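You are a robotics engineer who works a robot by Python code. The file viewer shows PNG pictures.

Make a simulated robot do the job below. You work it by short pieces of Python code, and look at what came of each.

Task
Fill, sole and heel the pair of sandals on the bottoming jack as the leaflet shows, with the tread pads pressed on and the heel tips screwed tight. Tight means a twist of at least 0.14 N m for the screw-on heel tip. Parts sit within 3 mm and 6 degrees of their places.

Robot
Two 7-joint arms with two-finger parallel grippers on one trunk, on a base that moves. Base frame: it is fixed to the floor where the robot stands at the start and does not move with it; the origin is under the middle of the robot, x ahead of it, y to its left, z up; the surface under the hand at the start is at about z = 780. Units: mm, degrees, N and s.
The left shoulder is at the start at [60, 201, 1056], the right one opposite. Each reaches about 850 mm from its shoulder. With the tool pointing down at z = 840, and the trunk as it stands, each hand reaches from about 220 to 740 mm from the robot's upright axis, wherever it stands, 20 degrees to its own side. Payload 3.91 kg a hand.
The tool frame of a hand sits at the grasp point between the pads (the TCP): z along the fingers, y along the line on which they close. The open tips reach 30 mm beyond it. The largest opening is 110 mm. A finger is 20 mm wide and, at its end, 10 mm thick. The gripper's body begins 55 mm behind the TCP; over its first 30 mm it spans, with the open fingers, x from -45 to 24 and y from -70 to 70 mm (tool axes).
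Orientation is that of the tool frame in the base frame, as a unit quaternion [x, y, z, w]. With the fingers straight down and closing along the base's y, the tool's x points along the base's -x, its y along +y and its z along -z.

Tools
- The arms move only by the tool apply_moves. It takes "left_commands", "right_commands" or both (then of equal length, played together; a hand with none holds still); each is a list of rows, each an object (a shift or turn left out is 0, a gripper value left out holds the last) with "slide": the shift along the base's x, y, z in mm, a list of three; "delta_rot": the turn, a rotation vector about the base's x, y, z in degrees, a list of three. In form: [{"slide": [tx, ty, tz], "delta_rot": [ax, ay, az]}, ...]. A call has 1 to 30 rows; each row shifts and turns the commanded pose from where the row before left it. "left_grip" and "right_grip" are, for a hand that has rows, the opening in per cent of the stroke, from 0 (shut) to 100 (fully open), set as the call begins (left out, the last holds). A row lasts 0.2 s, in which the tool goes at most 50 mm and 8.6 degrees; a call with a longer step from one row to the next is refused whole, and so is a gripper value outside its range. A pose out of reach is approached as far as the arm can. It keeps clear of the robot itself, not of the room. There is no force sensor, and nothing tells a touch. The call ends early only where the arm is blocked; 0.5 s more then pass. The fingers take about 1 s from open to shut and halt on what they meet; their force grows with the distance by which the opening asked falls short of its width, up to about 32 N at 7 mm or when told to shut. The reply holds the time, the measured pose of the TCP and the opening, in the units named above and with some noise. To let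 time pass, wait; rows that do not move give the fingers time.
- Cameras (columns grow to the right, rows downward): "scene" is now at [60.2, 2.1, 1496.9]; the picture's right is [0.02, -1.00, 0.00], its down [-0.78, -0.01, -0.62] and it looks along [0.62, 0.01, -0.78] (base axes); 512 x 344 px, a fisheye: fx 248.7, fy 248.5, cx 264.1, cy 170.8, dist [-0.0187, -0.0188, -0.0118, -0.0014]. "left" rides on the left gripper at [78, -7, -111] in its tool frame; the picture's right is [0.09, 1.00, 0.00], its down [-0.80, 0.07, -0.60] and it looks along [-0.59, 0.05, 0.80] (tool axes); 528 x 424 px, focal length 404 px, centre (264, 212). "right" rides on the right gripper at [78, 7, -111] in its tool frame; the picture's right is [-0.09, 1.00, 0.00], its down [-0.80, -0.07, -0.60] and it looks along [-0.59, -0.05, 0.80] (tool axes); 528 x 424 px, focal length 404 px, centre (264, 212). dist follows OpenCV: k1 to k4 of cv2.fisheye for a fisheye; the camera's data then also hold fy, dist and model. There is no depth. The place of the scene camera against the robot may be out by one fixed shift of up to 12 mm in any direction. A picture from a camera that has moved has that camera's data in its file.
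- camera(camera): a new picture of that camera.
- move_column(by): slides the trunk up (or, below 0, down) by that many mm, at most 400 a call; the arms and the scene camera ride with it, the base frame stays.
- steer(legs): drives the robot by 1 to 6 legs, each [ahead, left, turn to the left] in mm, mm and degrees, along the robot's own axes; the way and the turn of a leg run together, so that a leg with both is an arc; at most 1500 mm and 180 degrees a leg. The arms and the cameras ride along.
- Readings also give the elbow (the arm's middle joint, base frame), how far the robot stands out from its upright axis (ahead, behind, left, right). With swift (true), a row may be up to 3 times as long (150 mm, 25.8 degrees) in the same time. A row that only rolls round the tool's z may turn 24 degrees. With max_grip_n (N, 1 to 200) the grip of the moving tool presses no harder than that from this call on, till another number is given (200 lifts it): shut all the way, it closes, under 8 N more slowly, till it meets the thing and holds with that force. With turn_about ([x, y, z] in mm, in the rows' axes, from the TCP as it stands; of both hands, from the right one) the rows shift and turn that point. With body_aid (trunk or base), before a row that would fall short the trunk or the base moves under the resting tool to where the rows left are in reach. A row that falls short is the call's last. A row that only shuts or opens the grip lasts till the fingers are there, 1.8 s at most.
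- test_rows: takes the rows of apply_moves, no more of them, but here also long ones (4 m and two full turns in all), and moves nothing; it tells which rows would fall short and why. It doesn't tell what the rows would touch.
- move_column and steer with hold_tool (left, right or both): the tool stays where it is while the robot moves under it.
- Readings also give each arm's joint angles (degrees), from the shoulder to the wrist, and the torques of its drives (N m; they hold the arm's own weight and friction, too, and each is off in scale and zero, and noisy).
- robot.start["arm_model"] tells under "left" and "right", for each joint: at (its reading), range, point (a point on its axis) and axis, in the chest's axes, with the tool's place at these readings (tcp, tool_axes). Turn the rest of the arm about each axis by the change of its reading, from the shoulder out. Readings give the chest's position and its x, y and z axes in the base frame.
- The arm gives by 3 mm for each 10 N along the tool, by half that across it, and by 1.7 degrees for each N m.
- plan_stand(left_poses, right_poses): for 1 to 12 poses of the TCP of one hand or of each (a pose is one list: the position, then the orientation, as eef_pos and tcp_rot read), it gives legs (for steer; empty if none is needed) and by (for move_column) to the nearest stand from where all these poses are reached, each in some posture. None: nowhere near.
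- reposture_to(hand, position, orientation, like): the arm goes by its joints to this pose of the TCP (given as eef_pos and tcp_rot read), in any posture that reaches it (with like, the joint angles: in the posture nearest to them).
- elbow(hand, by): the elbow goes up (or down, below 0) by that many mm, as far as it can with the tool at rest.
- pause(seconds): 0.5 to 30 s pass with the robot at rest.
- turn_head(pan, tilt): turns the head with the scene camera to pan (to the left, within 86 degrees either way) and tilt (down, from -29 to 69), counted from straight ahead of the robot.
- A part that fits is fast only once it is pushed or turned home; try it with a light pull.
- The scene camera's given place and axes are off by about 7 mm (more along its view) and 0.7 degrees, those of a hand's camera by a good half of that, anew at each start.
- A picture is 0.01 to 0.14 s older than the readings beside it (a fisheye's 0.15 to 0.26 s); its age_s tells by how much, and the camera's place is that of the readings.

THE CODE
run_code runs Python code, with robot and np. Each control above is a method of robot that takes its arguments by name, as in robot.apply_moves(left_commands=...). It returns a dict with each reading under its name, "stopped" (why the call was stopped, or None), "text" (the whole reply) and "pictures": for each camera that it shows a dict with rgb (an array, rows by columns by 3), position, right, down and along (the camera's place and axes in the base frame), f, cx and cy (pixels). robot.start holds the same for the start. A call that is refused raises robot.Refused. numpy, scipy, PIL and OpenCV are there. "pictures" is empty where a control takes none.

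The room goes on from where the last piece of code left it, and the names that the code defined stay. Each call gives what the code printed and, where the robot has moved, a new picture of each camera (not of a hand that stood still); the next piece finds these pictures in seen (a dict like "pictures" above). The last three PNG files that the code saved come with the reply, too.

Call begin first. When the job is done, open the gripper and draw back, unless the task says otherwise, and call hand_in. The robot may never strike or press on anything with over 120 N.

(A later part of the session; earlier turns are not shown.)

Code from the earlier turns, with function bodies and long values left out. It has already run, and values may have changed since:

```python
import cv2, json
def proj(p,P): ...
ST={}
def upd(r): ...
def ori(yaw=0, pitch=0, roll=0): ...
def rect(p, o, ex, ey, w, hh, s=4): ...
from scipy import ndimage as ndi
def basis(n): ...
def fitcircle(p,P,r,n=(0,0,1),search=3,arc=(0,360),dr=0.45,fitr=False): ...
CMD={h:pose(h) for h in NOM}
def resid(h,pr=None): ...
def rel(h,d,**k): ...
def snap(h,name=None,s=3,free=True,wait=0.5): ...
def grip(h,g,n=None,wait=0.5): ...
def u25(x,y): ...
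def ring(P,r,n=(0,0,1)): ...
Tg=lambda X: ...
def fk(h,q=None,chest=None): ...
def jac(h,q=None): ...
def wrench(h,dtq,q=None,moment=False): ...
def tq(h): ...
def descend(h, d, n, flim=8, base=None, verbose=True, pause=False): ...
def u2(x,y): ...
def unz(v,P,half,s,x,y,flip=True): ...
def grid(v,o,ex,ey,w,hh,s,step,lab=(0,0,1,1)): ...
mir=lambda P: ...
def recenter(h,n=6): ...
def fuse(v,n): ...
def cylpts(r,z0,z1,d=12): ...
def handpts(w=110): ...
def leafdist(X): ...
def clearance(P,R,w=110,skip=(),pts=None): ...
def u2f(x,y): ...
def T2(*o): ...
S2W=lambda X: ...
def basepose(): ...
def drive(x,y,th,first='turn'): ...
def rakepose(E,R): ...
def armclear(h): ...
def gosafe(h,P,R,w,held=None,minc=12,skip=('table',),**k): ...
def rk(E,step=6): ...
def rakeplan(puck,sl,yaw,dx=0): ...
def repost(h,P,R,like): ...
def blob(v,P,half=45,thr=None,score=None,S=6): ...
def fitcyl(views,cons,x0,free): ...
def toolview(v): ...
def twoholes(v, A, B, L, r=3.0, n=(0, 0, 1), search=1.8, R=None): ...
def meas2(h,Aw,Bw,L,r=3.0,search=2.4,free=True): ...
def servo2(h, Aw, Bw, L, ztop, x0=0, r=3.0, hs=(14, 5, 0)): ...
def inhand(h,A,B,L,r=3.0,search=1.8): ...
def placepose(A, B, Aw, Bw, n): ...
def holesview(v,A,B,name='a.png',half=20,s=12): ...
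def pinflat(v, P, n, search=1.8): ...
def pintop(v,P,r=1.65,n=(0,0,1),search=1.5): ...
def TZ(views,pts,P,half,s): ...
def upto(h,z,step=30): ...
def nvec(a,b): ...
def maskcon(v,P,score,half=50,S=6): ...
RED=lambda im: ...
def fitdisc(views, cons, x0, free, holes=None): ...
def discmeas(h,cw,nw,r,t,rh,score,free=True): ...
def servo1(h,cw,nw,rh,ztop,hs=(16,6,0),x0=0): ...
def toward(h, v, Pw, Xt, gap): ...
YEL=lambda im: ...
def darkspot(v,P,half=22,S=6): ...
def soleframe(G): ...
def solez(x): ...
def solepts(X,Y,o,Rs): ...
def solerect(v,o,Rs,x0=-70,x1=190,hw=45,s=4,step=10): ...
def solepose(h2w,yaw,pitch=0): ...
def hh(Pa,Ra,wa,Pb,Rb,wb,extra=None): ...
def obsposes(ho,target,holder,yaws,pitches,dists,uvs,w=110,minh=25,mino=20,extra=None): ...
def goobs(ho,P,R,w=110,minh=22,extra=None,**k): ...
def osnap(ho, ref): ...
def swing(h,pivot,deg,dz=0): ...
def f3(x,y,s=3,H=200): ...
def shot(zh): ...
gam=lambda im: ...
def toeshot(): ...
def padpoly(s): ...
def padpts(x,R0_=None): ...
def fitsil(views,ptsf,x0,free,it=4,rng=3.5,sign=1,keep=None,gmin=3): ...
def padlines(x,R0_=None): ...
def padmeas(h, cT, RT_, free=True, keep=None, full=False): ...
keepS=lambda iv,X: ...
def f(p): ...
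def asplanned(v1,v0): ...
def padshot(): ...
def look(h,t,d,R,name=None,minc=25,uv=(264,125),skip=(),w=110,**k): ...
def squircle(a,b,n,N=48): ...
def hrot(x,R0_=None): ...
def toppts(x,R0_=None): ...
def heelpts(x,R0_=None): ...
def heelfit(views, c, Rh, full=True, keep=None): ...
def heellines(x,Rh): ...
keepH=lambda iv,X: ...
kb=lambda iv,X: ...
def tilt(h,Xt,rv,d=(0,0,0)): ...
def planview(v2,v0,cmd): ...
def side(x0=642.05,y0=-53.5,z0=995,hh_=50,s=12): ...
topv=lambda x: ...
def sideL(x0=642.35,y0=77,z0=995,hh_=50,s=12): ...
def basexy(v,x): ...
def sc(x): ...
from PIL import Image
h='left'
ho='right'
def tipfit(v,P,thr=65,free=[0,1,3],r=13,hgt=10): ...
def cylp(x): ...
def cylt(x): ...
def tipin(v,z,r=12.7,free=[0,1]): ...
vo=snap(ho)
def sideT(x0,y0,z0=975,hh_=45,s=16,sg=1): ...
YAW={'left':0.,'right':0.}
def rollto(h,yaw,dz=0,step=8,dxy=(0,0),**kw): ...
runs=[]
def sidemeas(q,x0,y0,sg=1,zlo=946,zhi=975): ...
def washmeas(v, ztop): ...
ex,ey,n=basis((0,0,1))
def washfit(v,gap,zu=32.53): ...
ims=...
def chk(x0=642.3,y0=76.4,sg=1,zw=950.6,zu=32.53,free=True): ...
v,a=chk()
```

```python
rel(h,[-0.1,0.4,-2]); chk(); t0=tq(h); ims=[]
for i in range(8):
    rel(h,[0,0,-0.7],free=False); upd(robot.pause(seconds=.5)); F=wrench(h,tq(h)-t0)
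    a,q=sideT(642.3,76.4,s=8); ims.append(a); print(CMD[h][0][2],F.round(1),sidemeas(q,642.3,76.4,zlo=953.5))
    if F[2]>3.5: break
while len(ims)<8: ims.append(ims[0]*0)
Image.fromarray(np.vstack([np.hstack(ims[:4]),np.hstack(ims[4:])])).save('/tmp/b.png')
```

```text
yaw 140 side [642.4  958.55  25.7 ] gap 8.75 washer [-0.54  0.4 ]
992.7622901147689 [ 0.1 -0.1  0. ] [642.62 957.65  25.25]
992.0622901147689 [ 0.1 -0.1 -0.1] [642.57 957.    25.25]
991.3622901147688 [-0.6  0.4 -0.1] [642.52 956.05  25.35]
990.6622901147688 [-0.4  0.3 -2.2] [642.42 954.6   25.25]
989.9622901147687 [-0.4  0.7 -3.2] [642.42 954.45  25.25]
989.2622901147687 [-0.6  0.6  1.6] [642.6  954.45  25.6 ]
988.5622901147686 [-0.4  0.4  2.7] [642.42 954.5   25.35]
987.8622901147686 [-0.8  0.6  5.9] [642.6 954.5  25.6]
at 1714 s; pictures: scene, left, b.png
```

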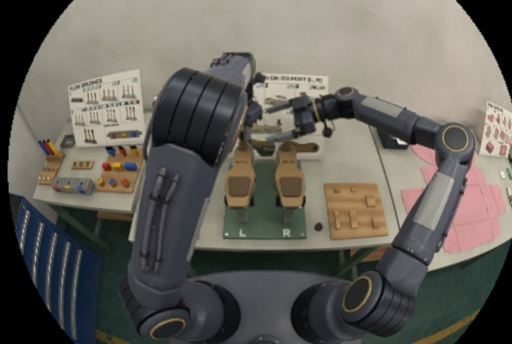

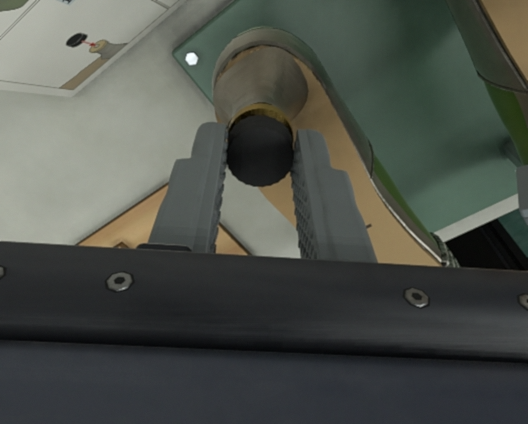

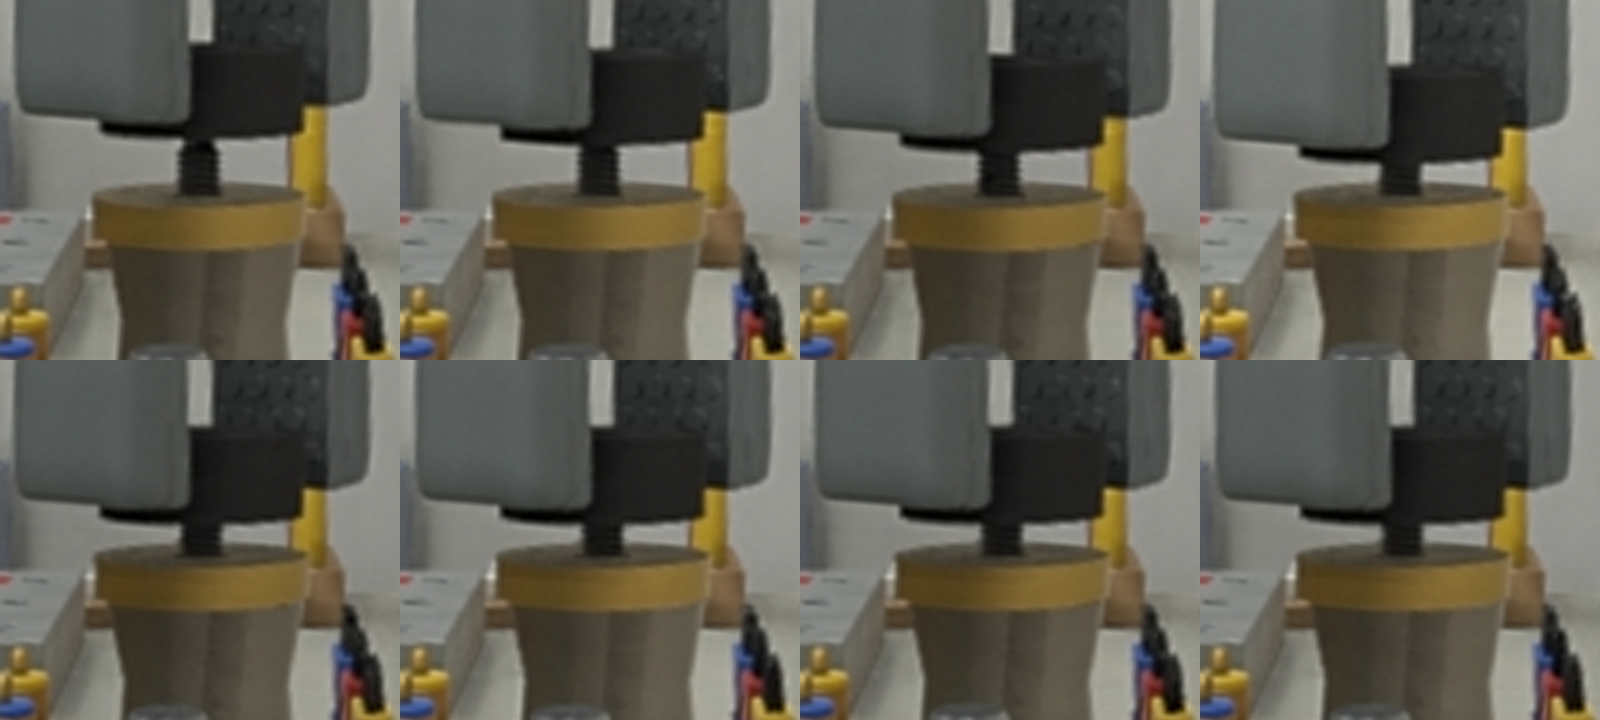

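```python
rel(h,[-0.3,0,0.7],free=False)
def j7(): return ST[h+'_joint torques'][6]
free7={yaw:v['tq'] for yaw,v,q in runs[3:]}
print({k:round(t[6],3) for k,t in free7.items()},[round(v['tq'][6],3) for _,v,_ in runs[:3]])
ims=[]
for yaw in (100,60,20,-20):
    rollto(h,yaw,dz=-0.11); tj=j7(); upd(robot.pause(seconds=.5)); a,q=sideT(642.3,76.4,s=8); ims.append(a)
    print(yaw,'j7',tj,j7(),sidemeas(q,642.3,76.4,zlo=952.8),resid(h).round(1),ST[h+'_gripper_width'])
    if abs(j7())>0.25: break
Image.fromarray(np.hstack(ims)).save('/tmp/b.png')
```

```text
{90: np.float64(-0.01), 45: np.float64(-0.02), 0: np.float64(0.0), -45: np.float64(0.01), -90: np.float64(0.02), -135: np.float64(-0.01), -180: np.float64(-0.01)} [np.float64(-0.06), np.float64(-0.06), np.float64(-0.06)]
100 j7 -0.07 -0.01 [642.42 954.35  25.15] [ 0.9 -1.7  0.3  0.2 -0.   0.2] 25.2
60 j7 -0.06 -0.07 [642.38 954.3   25.15] [ 0.7 -2.   0.4  0.2 -0.3  0.1] 25.2
20 j7 -0.04 0.01 [642.32 954.    25.25] [ 0.7 -2.   0.3  0.2 -0.   0.3] 25.2
-20 j7 -0.06 -0.03 [642.12 954.05  25.55] [ 1.2 -1.3  0.8  0.3 -0.2 -0.1] 24.8
at 1722 s; pictures: scene, left, b.png
```

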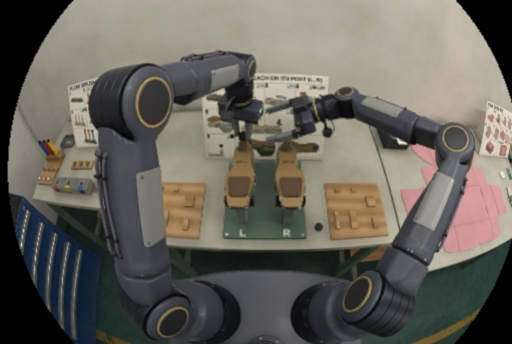

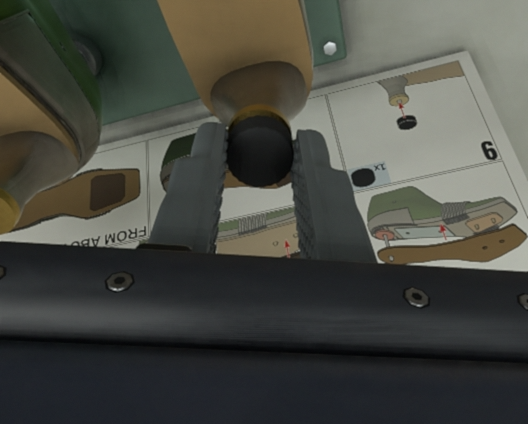

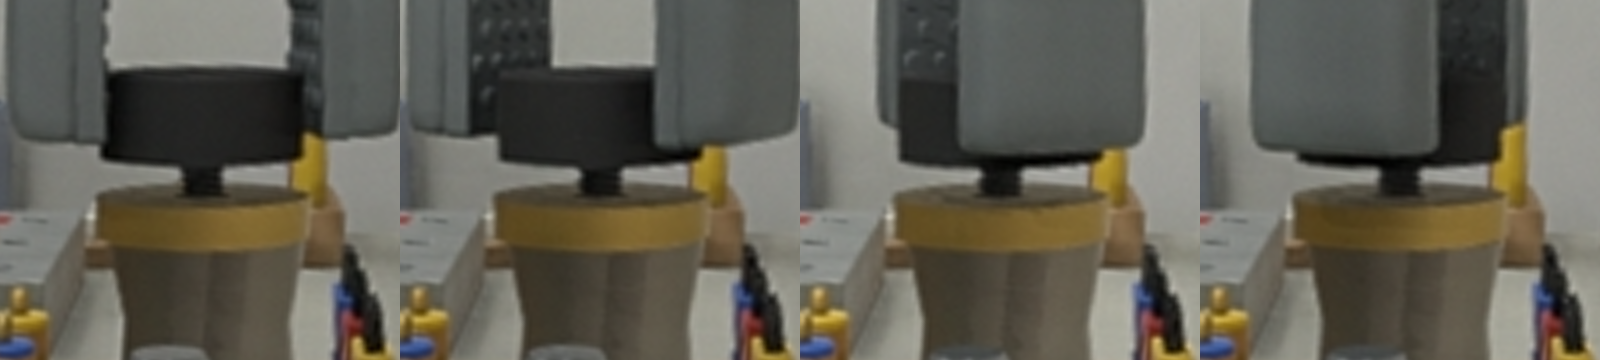

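```python
ims=[]
for yaw in (-60,-100,-140,-180):
    rollto(h,yaw,dz=-0.11); tj=j7(); upd(robot.pause(seconds=.5)); a,q=sideT(642.3,76.4,s=8); ims.append(a)
    print(yaw,'j7',tj,j7(),sidemeas(q,642.3,76.4,zlo=952.3),resid(h).round(1),ST[h+'_gripper_width'])
    if abs(j7())>0.25: break
Image.fromarray(np.hstack(ims)).save('/tmp/b.png'); v=snap(h,free=False); print(wrench(h,v['tq']-runs[-1][1]['tq']), tipin(v,32.53))
```

```text
-60 j7 0.0 0.0 [642.38 953.9   25.15] [-0.2 -1.6 -0.6  0.1  0.1  0.1] 24.8
-100 j7 -0.05 0.03 [642.35 953.85  25.3 ] [-0.2 -1.3 -0.6 -0.1  0.1  0.1] 24.8
-140 j7 -0.08 -0.02 [642.35 953.85  25.2 ] [-0.1 -1.3 -0.6 -0.   0.2 -0.1] 24.8
-180 j7 -0.07 -0.04 [642.  953.6  25.6] [-0.5 -1.8 -0.6  0.2 -0.  -0. ] 24.8
[ 2.84  0.49 -0.08] (array([-0.1 ,  0.08, 32.53, 12.7 , 10.  ]), 0.14, 20)
at 1730 s; pictures: scene, left, b.png
```

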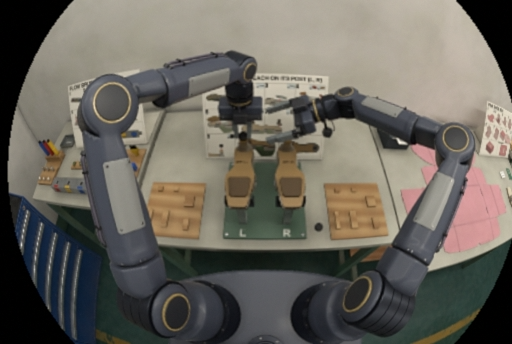

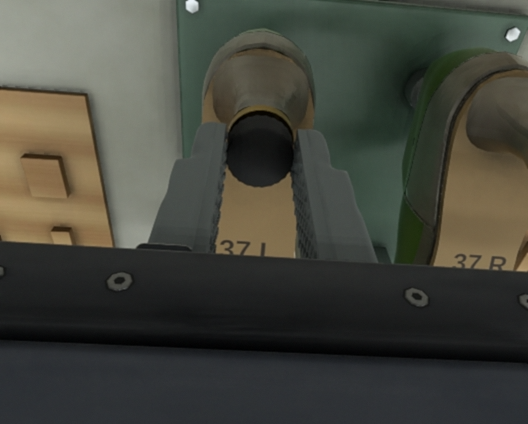

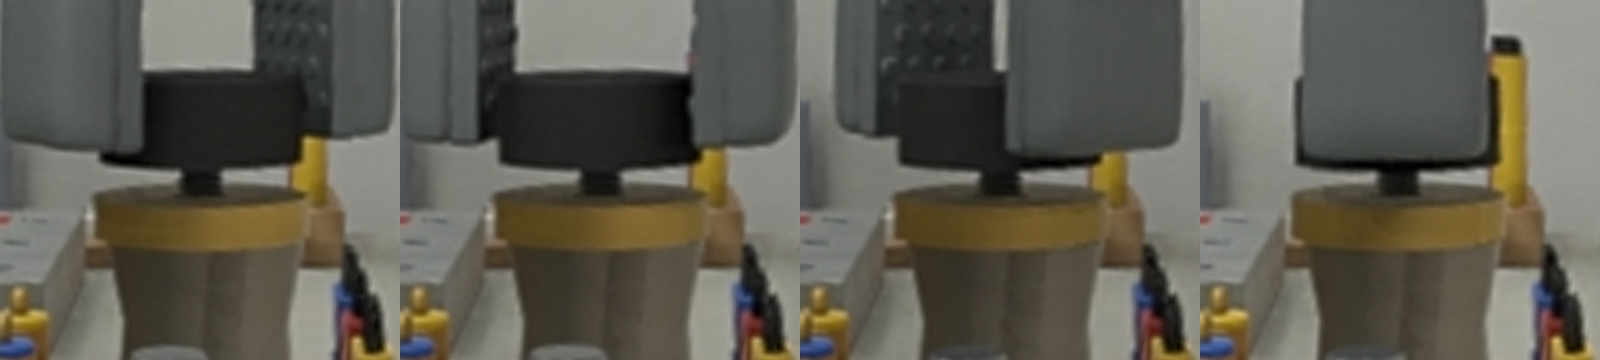

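```python
SC=dict(x0=642.3,y0=76.4,sg=1,off=35.2,ya=140,yb=-180)
def sm(zr):
    a,q=sideT(SC['x0'],SC['y0'],s=8,sg=SC['sg']); return a,sidemeas(q,SC['x0'],SC['y0'],SC['sg'],zlo=zr-1.7)
def rewind(zr,yaw=None):
    grip(h,33,n=200,wait=0.6); a,m=sm(zr); print('released',ST[h+'_gripper_width'],m)
    rollto(h,SC['ya'] if yaw is None else yaw,dz=zr+SC['off']-CMD[h][0][2]); upd(robot.pause(seconds=.5)); a2,m2=sm(zr); print('wound back',m2,ST[h+'_joint angles']); return a,a2
zr=953.6
rel(h,[0,0,0.6],free=False)
a1,a2=rewind(zr); v=snap(h,'/tmp/a.png'); t0=tq(h)
print(grip(h,0,n=7,wait=0.8),grip(h,0,n=13),wrench(h,tq(h)-t0)); a3,m=sm(zr); print(m)
rollto(h,-180,dz=-0.89); print(j7()); upd(robot.pause(seconds=.5)); zr-=0.89; a4,m=sm(zr); print(m,j7(),resid(h))
Image.fromarray(np.hstack([a1,a2,a3,a4])).save('/tmp/b.png')
```

```text
released 35.9 [642.05 953.6   25.6 ]
wound back [642.07 953.55  25.65] [-46.7, 55.3, -50.7, 74.3, 21.3, 69.0, 141.6]
25.4 25.3 [-0.22 -0.52 -1.08]
[642.05 953.55  25.6 ]
-0.04
[641.55 953.15  25.5 ] 0.0 [ 0.34 -0.75  0.79  0.18  0.32  0.09]
at 1755 s; pictures: scene, a.png, b.png
```

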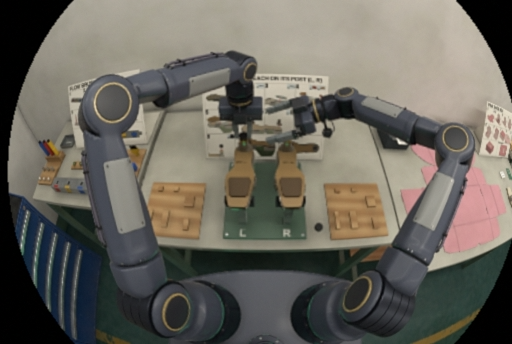

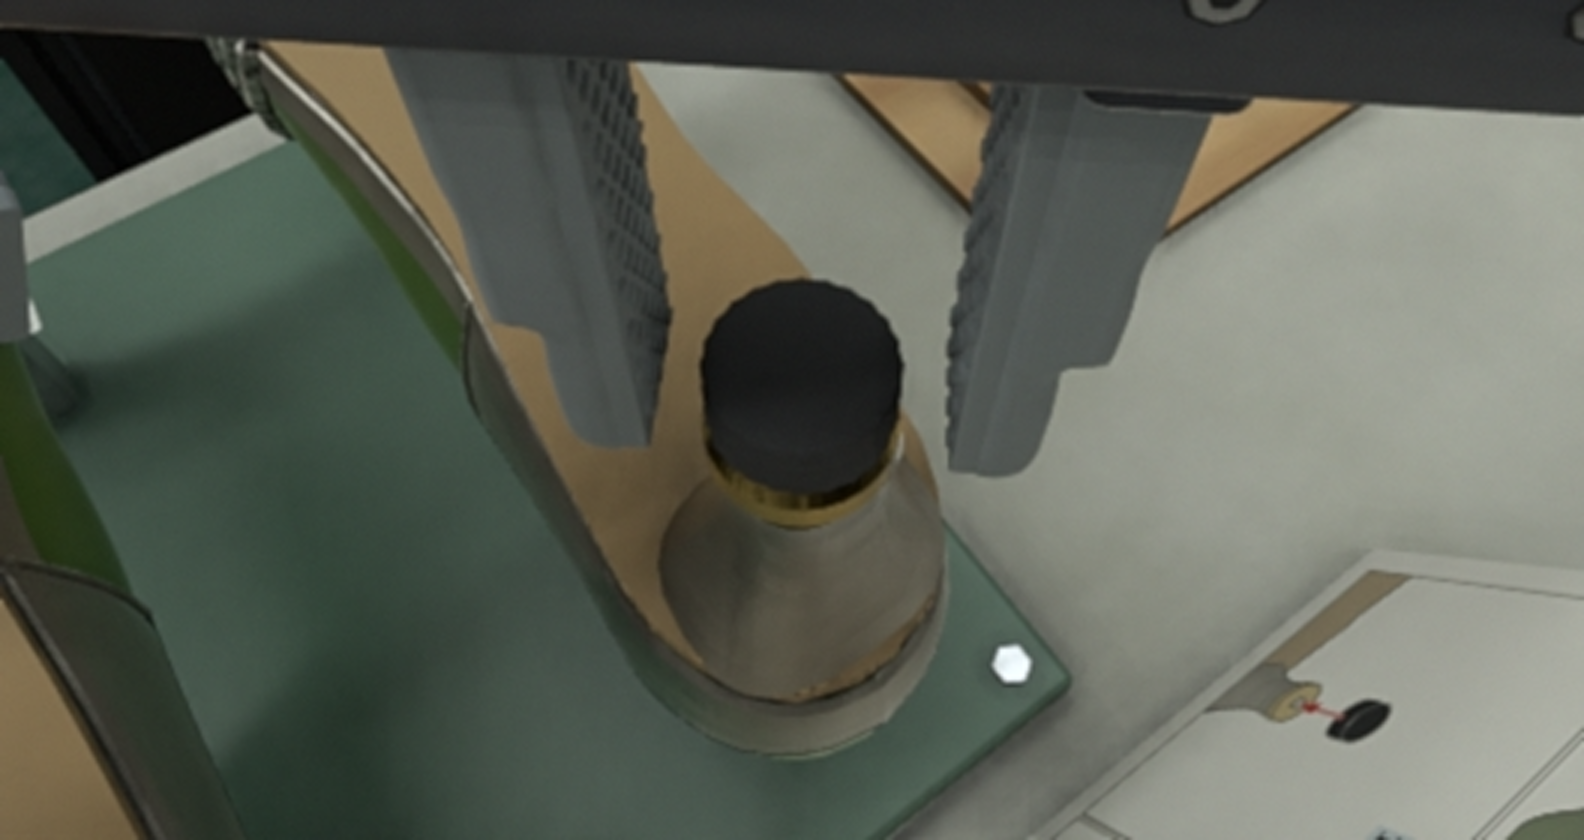

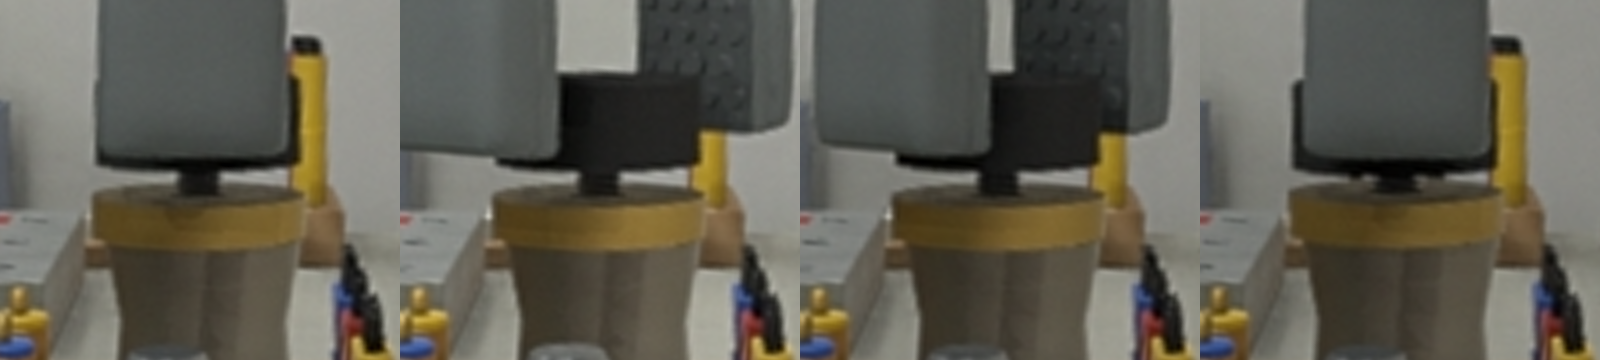

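```python
zr=952.9
a1,a2=rewind(zr); t0=tq(h)
print(grip(h,0,n=7,wait=0.8),grip(h,0,n=13),wrench(h,tq(h)-t0))
ims=[a1,a2]
for yaw in (60,-20,-100,-180):
    rollto(h,yaw,dz=-0.22); tj=j7(); upd(robot.pause(seconds=.5)); zr-=.22; a,m=sm(zr); ims.append(a); print(yaw,tj,j7(),m,resid(h).round(1))
    if tj<-0.16: break
while len(ims)<6: ims.append(ims[0]*0)
Image.fromarray(np.vstack([np.hstack(ims[:3]),np.hstack(ims[3:])])).save('/tmp/b.png')
```

```text
released 36.4 [642.05 952.8   25.6 ]
wound back [642.02 952.8   25.55] [-47.0, 55.3, -50.9, 74.6, 21.4, 68.7, 141.5]
25.7 25.1 [-0.22 -0.36  2.56]
60 -0.07 0.02 [642.07 952.45  25.55] [ 0.4 -1.7  0.1 -0.2 -0.1  0.3]
-20 -0.03 -0.01 [643.95 951.95  28.5 ] [ 0.3 -2.3  0.1 -0.1 -0.2 -0.1]
-100 -0.05 -0.01 [643.95 951.75  28.5 ] [-0.  -1.4  1.5  0.2  0.1  0.2]
-180 -0.08 -0.03 [643.65 951.75  29.1 ] [-0.1 -1.7  1.5  0.1 -0.2 -0.3]
at 1781 s; pictures: scene, b.png
```

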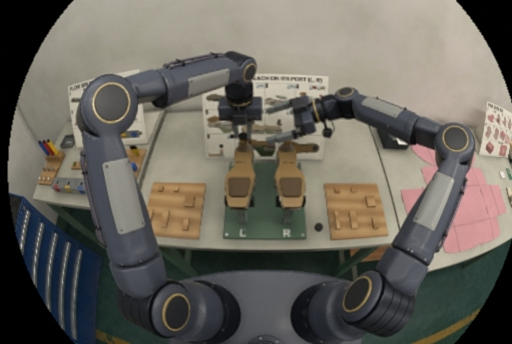

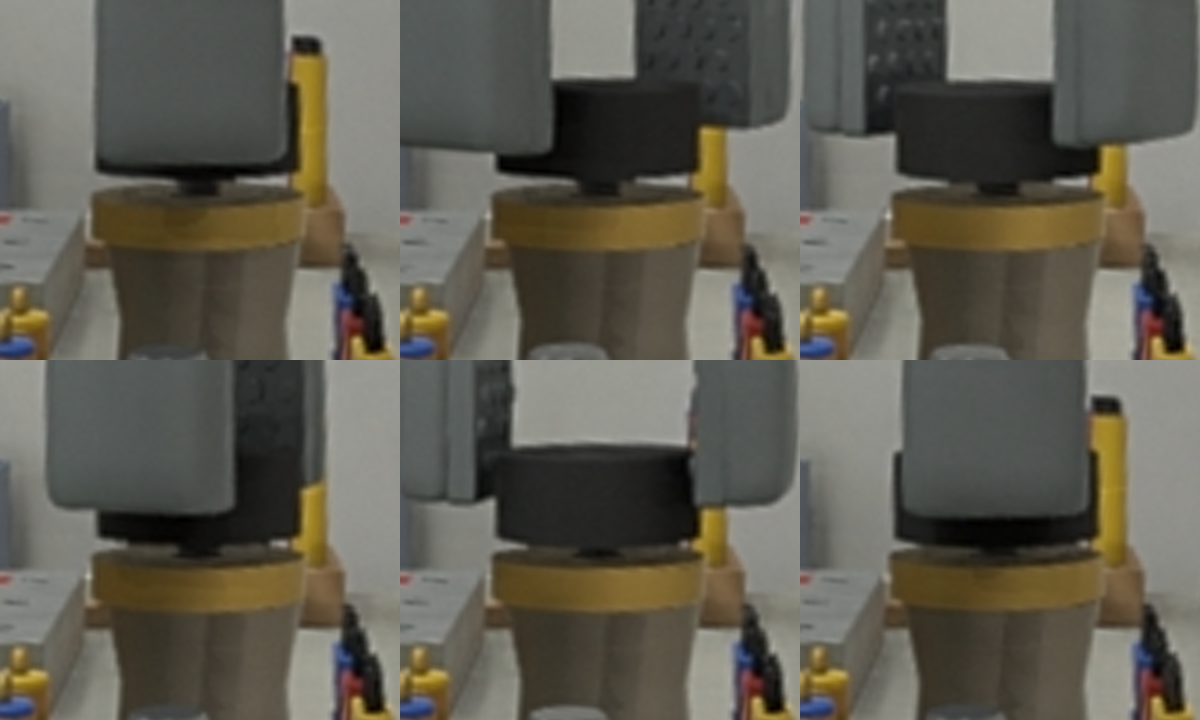

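```python
def pic():
    a,q=sideT(SC['x0'],SC['y0'],z0=970,hh_=32,s=10,sg=SC['sg']); return a
def stroke(zr,n=13,step=40,lim=0.15,off=None):
    grip(h,33,n=200,wait=0.6)
    rollto(h,SC['ya'],dz=zr+(SC['off'] if off is None else off)-CMD[h][0][2]); upd(robot.pause(seconds=.5)); ims=[pic()]; t0=tq(h)
    print('grip',grip(h,0,n=7,wait=0.8),grip(h,0,n=n),wrench(h,tq(h)-t0).round(1),'j7',j7()); log=[]
    yaw=SC['ya']
    while yaw>SC['yb']:
        yaw=max(SC['yb'],yaw-step); rollto(h,yaw,dz=-step/360); zr-=step/360; tj=j7(); log.append((yaw,tj))
        if yaw in(100,-100): ims.append(pic())
        if tj<-lim: break
    upd(robot.pause(seconds=.5)); ims.append(pic()); print(log,'rest',j7(),resid(h).round(1)); return zr,ims,tj<-lim
zr=951.85
zr,ims,hit=stroke(zr,off=34.6); print(zr,hit); Image.fromarray(np.hstack(ims[:4])).save('/tmp/b.png')
```

```text
grip 25.6 25.4 [-0.4  0.1 -1.2] j7 -0.03
[(100, -0.06), (60, -0.03), (20, -0.05), (-20, -0.04), (-60, -0.06), (-100, 0.01), (-140, -0.06), (-180, 0.01)] rest 0.0 [ 0.  -1.6  1.8  0.3  0.2  0.1]
950.9611111111113 False
at 1807 s; pictures: scene, b.png
```

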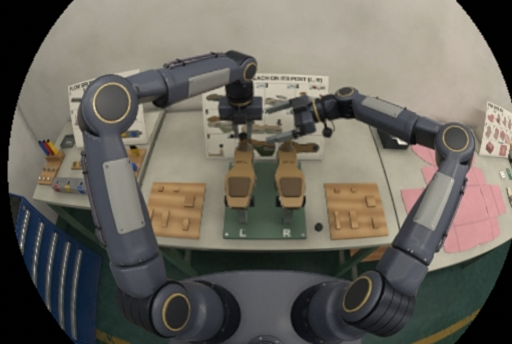

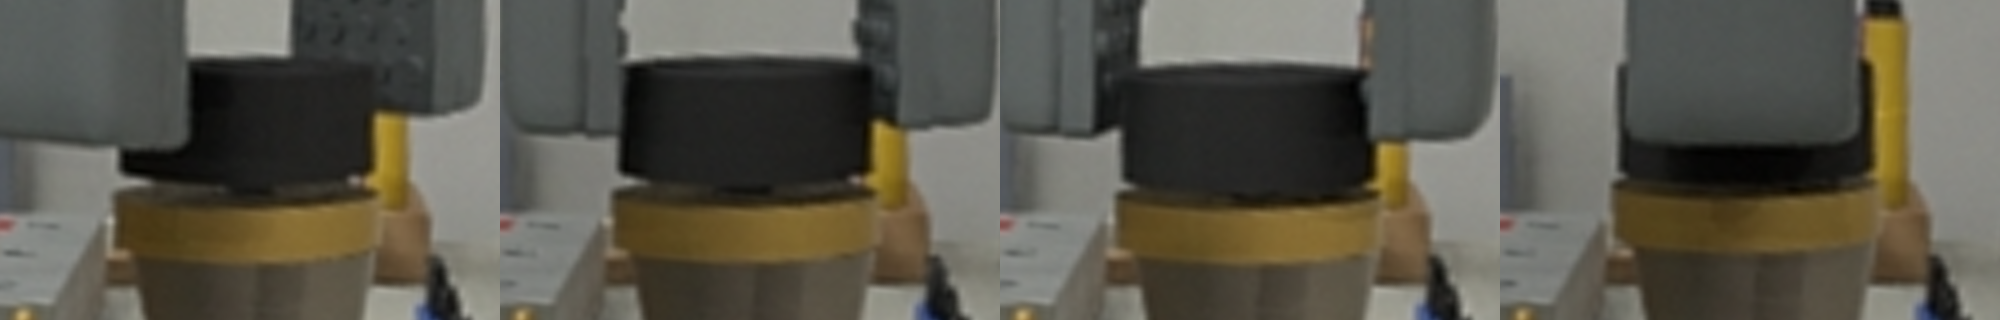

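```python
rel(h,[0,0,-1],free=False); p1=pic()
grip(h,33,n=200,wait=0.6); p2=pic()
rollto(h,90,dz=-0.5); upd(robot.pause(seconds=.5)); p3=pic(); v=snap(h); print(CMD[h][0],resid(h),v['res'])
Image.fromarray(np.hstack([p1,p2,p3])).save('/tmp/b.png')
```

```text
[641.43  77.35 984.06] [-1.35 -1.82  3.24  0.12  0.22 -0.06] [-0.54 -1.68  2.83  0.2   0.12 -0.04]
at 1819 s; pictures: scene, left, b.png
```

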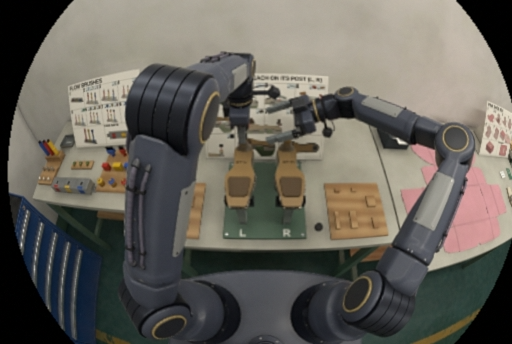

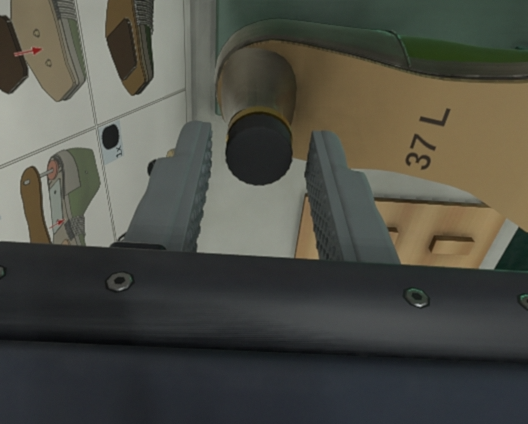

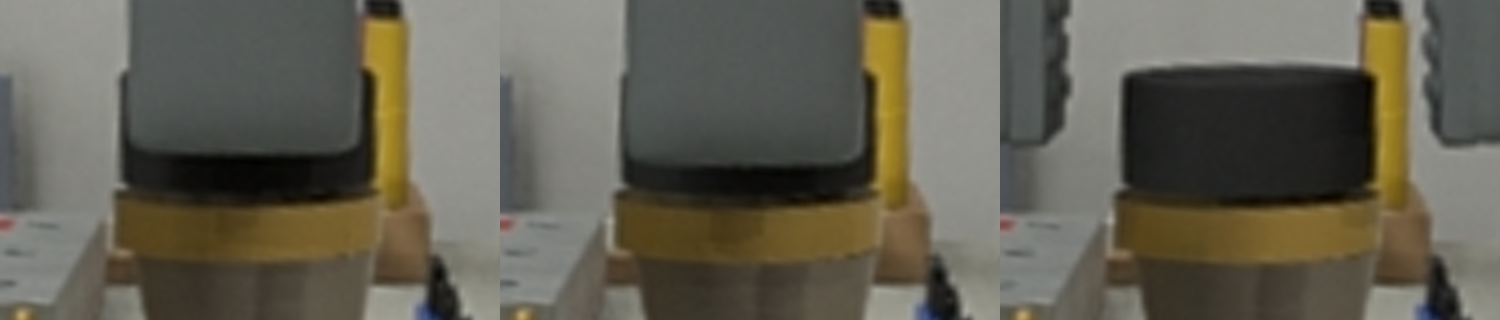

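```python
def tipin2(v,z):
    return fitsil([toolview(v)],cylt,[0.3,0,z,12.7,10],[0,1],sign=1,gmin=1.5,keep=lambda iv,X:X[0]<4)
y=tipin2(v,35.0); print(y, ori(90).apply([*y[0][:2],0]))
rollto(h,140,dz=-1.9); v=snap(h); p1=pic(); y=tipin2(v,33.2); print(y, ori(140).apply([*y[0][:2],0]),v['res'])
Image.fromarray(p1).save('/tmp/b.png')
```

```text
(array([-0.85, -0.25, 35.  , 12.7 , 10.  ]), 0.2, 43) [0.25 0.85 0.  ]
(array([-0.62, -0.29, 33.2 , 12.7 , 10.  ]), 0.19, 43) [-0.29  0.62  0.  ] [ 0.36 -1.39  2.26  0.3   0.27  0.05]
at 1821 s; pictures: scene, left, b.png
```

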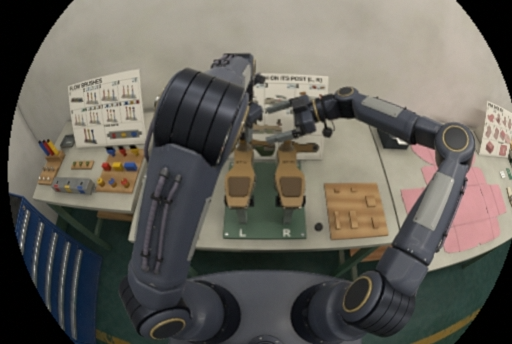

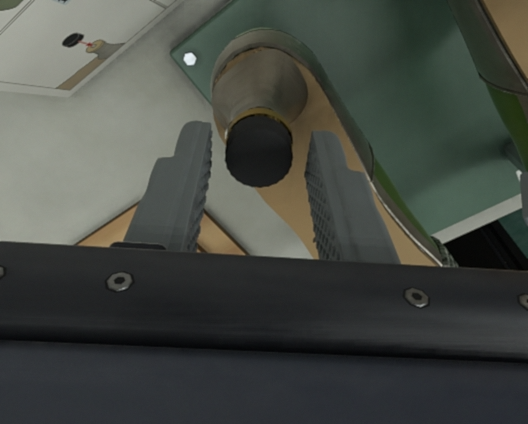

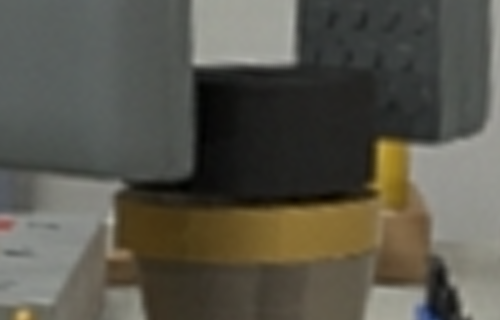

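```python
rel(h,[0,0.4,0],free=False)
print(grip(h,0,n=7,wait=0.8),grip(h,0,n=14)); log=[]; ims=[pic()]
yaw=140
while yaw>-180:
    yaw-=16; rollto(h,yaw,dz=-16/360*1.4); tj=j7(); log.append((yaw,tj))
    if yaw in (92,-84): ims.append(pic())
    if tj<-0.15: break
print(log); upd(robot.pause(seconds=.5)); ims.append(pic()); print(j7(),resid(h))
Image.fromarray(np.hstack(ims)).save('/tmp/b.png')
```

```text
25.4 25.2
[(124, -0.06), (108, -0.07), (92, -0.06), (76, -0.09), (60, -0.05), (44, -0.06), (28, -0.04), (12, -0.05), (-4, -0.15), (-20, -0.19)]
-0.17 [ 0.72 -0.44  3.46 -0.15 -0.07  0.26]
at 1833 s; pictures: scene, left, b.png
```

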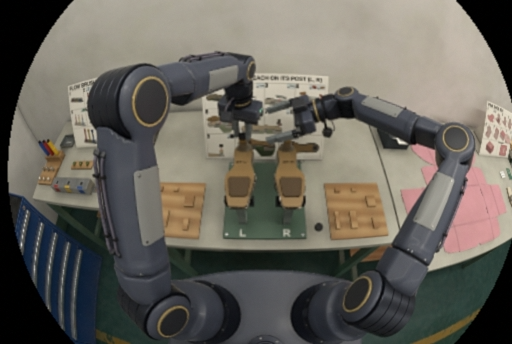

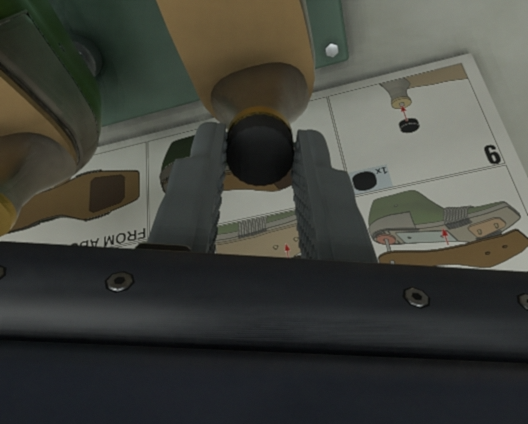

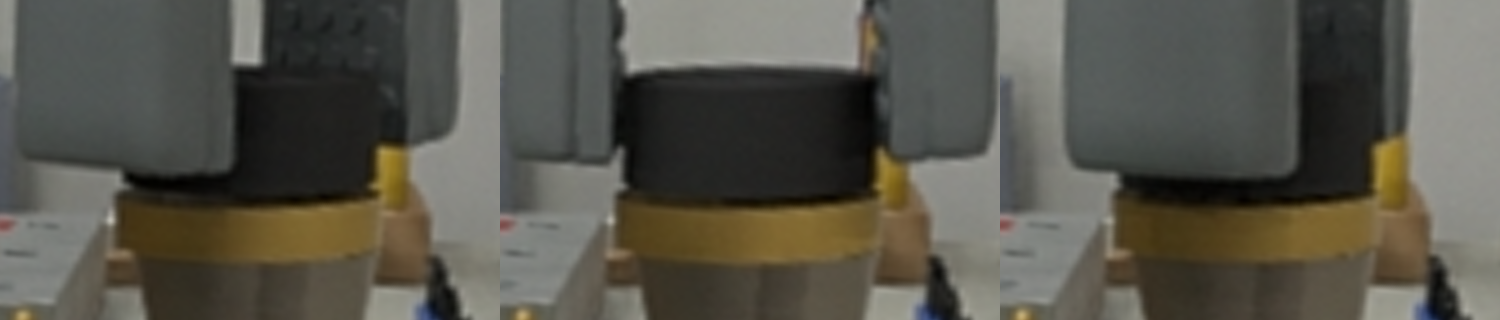

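```python
def j7m(n=4):
    r=[]
    for i in range(n): upd(robot.pause(seconds=.5)); r.append(j7())
    return round(float(np.mean(r)),3)
q0=osnap(ho,vo); vA=snap(h,free=False)
print(j7m(), grip(h,0,n=24), j7m())
for i in range(8):
    rollto(h,YAW[h]-3); tj=j7(); tm=j7m(3); print(YAW[h],tj,tm,resid(h)[3:].round(2),ST[h+'_gripper_width'])
    if tm<-0.28: break
q1=osnap(ho,vo); vB=snap(h,free=False)
Image.fromarray(np.hstack([gam(np.ascontiguousarray(cv2.resize(v['rgb'][30:200,180:340],None,fx=5,fy=5,interpolation=cv2.INTER_CUBIC))) for v in (vA,vB)])).save('/tmp/a.png')
Image.fromarray(np.vstack([cv2.resize(q['rgb'][:110,150:528][::-1,::-1],None,fx=4,fy=4,interpolation=cv2.INTER_CUBIC) for q in (q0,q1)])).save('/tmp/b.png')
```

```text
-0.11 25.0 -0.07
-23 -0.2 -0.223 [-0.04 -0.11  0.51] 25.0
-26 -0.26 -0.23 [-0.05 -0.11  0.3 ] 25.0
-29 -0.2 -0.2 [ 0.26 -0.25  0.55] 25.0
-32 -0.3 -0.243 [-0.26 -0.26  0.45] 25.0
-35 -0.17 -0.127 [0.16 0.3  0.33] 25.0
-38 -0.19 -0.2 [0.01 0.26 0.67] 24.8
-41 -0.14 -0.097 [0.12 0.2  0.19] 25.0
-44 -0.16 -0.163 [0.06 0.1  0.4 ] 24.7
at 1855 s; pictures: scene, left, a.png, b.png
```

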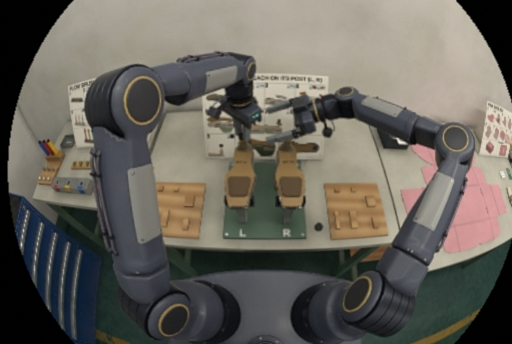

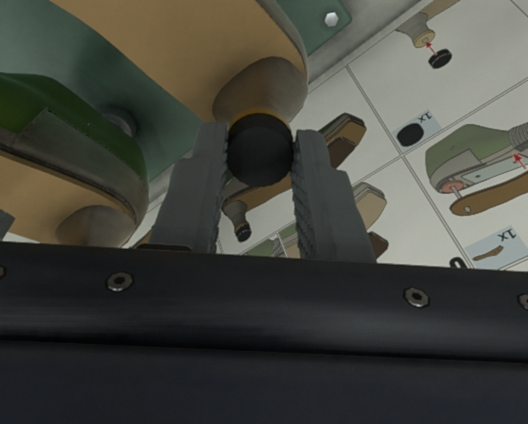

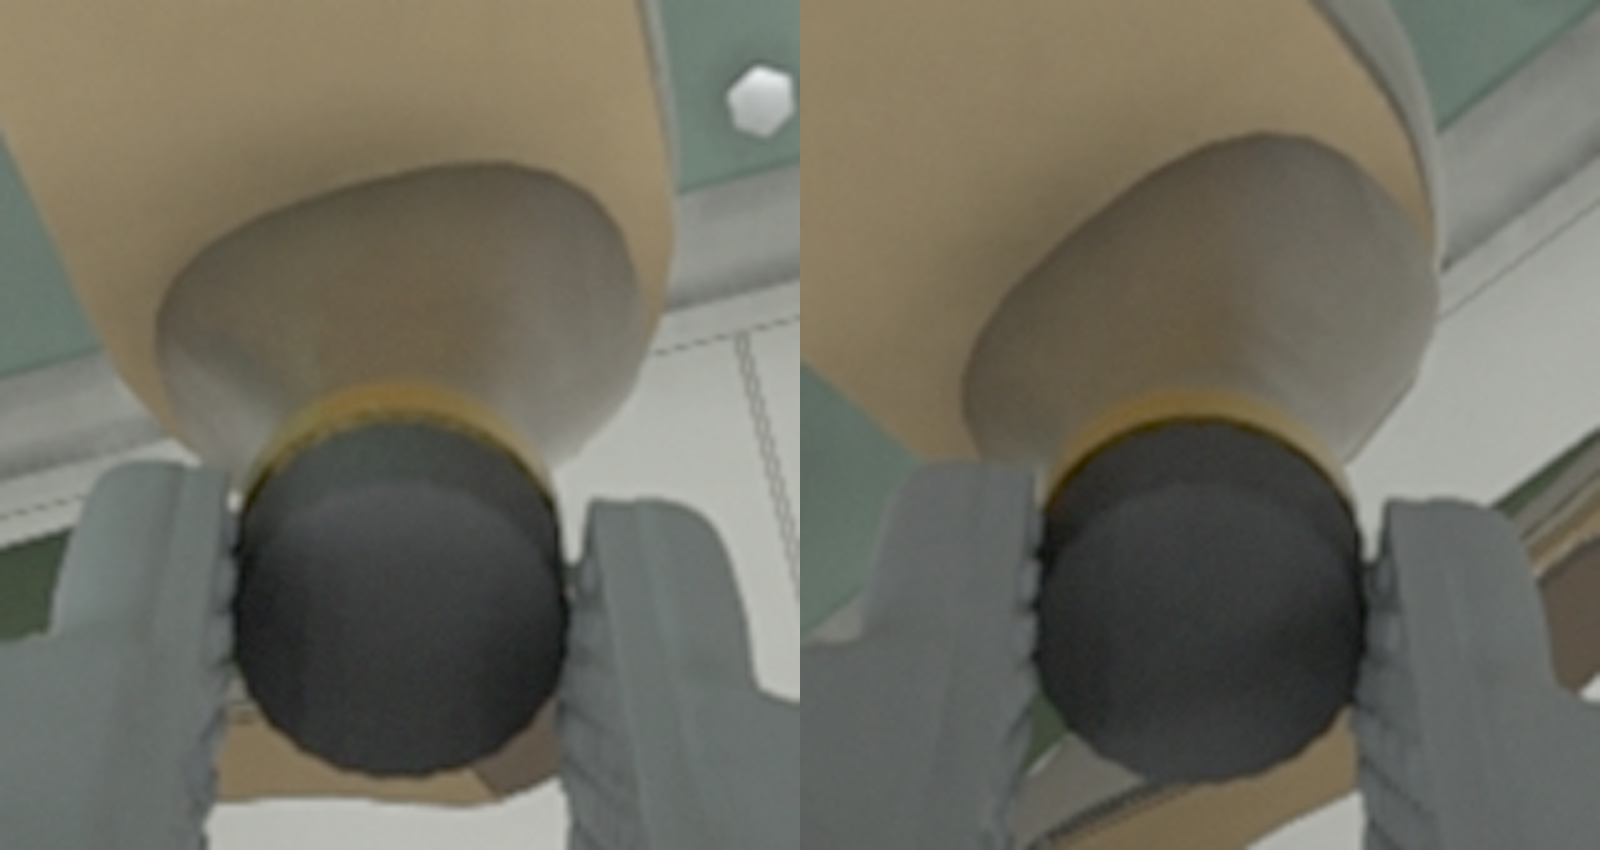

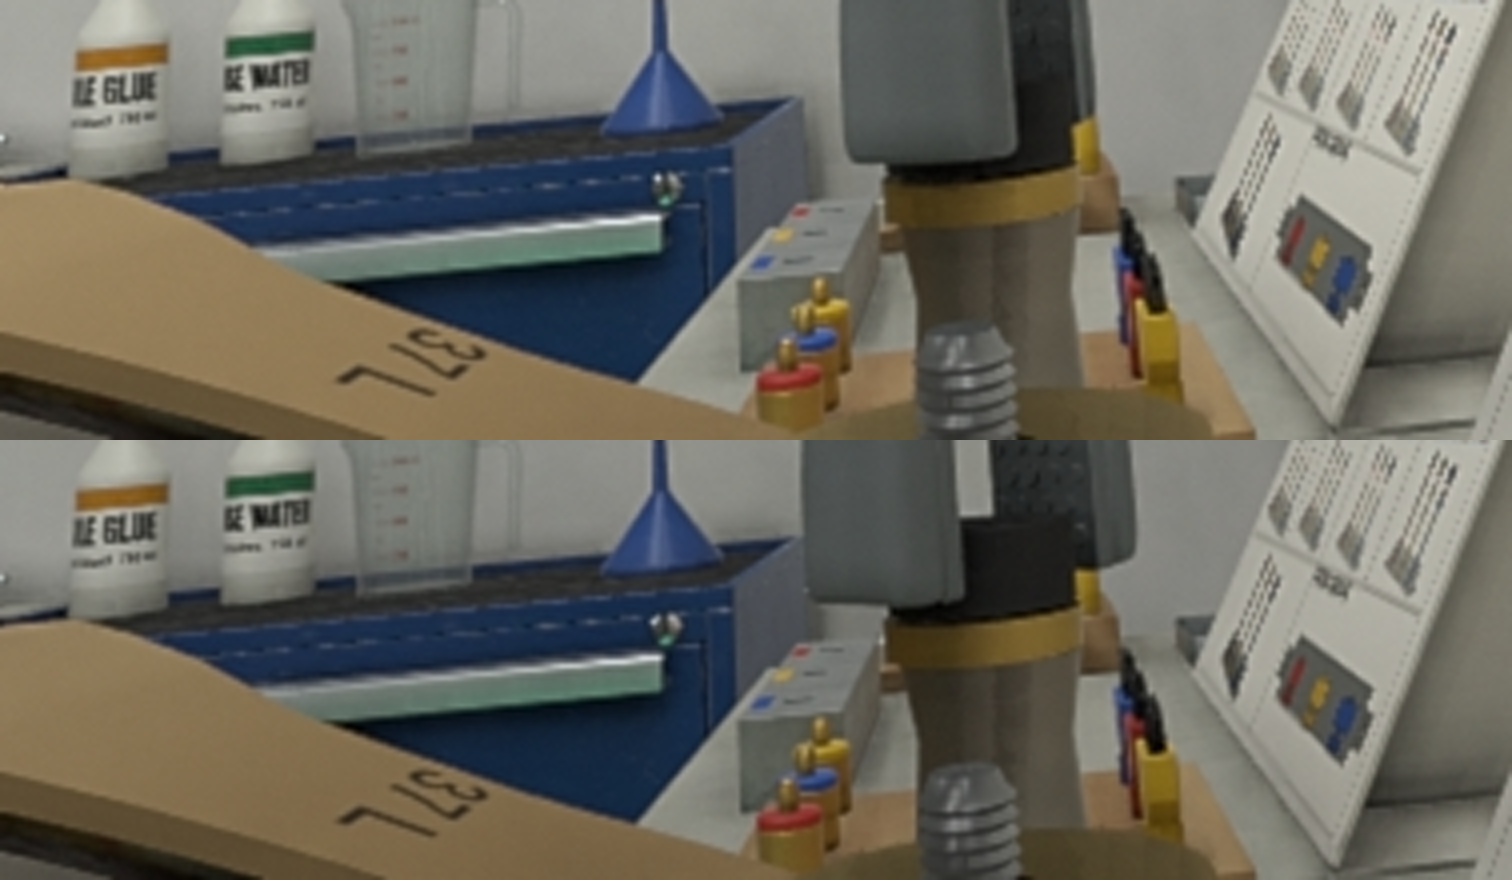

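```python
def knurl(v,zu=33.0,plot=False):
    tv=toolview(v); y=fitsil([tv],cylt,[0.0,0,zu,12.7,10],[0,1],sign=1,gmin=1.5,keep=lambda iv,X:X[0]<-4)[0]
    an=np.radians(np.arange(118,242,0.5)); rr=np.arange(10.8,14.6,0.05)
    Pn=np.array([[y[0]+r_*np.cos(a),y[1]+r_*np.sin(a),zu-10] for a in an for r_ in rr]); U=proj(tv,Pn)
    g=ndi.map_coordinates(v['rgb'].astype(float).mean(-1),[U[:,1],U[:,0]],order=3).reshape(len(an),len(rr))
    lo=g[:,:10].mean(1,keepdims=True); hi=g[:,-10:].mean(1,keepdims=True); ok=(hi-lo)[:,0]>18
    e=rr[0]+((hi-g)/(np.maximum(hi-lo,1))).sum(1)*0.05; e=e-ndi.gaussian_filter1d(e,20); e[~ok]=0; e=np.clip(e,-.4,.4)
    Ns=np.arange(12,48); A=np.array([(e*np.exp(-1j*N*an)).sum()/max(1,ok.sum()) for N in Ns])
    return Ns,A,g
out=[]
for nm,vv in [('runs0',runs[0][1]),('runs1',runs[1][1]),('r-90',runs[7][1]),('A',vA),('B',vB)]:
    Ns,A,g=knurl(vv,32.6); k=abs(A).argmax(); print(nm,Ns[k],abs(A).round(3)[max(0,k-3):k+4],np.degrees(np.angle(A[k])).round(), 'N24',np.degrees(np.angle(A[12])).round(),'N28',np.degrees(np.angle(A[16])).round()); out.append(cv2.resize(g.T,None,fx=5,fy=2))
Image.fromarray(np.clip(np.vstack(out)*1.6,0,255).astype(np.uint8)).save('/tmp/a.png')
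```

```text
runs0 24 [0.04 0.01 0.05 0.06 0.04 0.01 0.01] -158.0 N24 -158.0 N28 14.0
runs1 24 [0.02 0.02 0.06 0.07 0.05 0.02 0.01] -164.0 N24 -164.0 N28 58.0
r-90 15 [0.06 0.03 0.05 0.06 0.03 0.02 0.04] 163.0 N24 -161.0 N28 -16.0
A 24 [0.01 0.03 0.06 0.07 0.07 0.04 0.01] -80.0 N24 -80.0 N28 69.0
B 13 [0.07 0.07 0.07 0.05 0.04] 176.0 N24 -75.0 N28 75.0
at 1855 s; pictures: a.png
```

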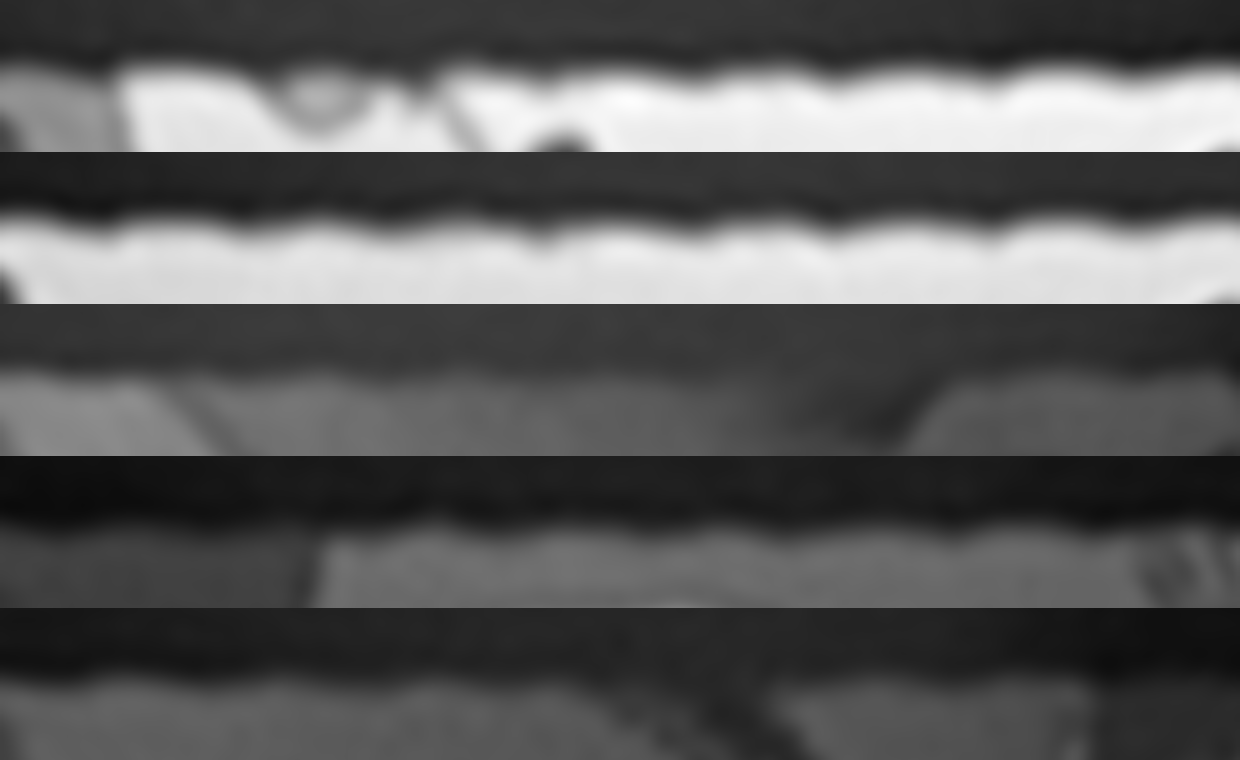

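```python
grip(h,33,n=200,wait=0.6); z0=j7m(4)
rollto(h,112); rollto(h,108); zf=[j7()]; zf.append(j7m(4)); print('free',z0,zf)
v=snap(h); p0=pic(); y=tipin2(v,33.2); print(y, ori(108).apply([*y[0][:2],0]))
def ph(v,zu=33.2):
    Ns,A,g=knurl(v,zu); return round(float(np.degrees(np.angle(A[12]))/24),2),round(float(abs(A[12])),3)
print(ph(v))
ks=[]
for yaw in (104,100):
    rollto(h,yaw); tj=j7(); v=snap(h); print('open',yaw,tj,j7(),ph(v))
Image.fromarray(np.hstack([p0,pic()])).save('/tmp/b.png')
```

```text
free -0.037 [-0.07, -0.03]
(array([ 0.33,  0.02, 33.2 , 12.7 , 10.  ]), 0.16, 44) [ 0.08 -0.32  0.  ]
(-5.33, 0.063)
open 104 -0.02 -0.03 (-1.08, 0.059)
open 100 -0.07 -0.03 (3.39, 0.056)
at 1868 s; pictures: scene, left, b.png
```

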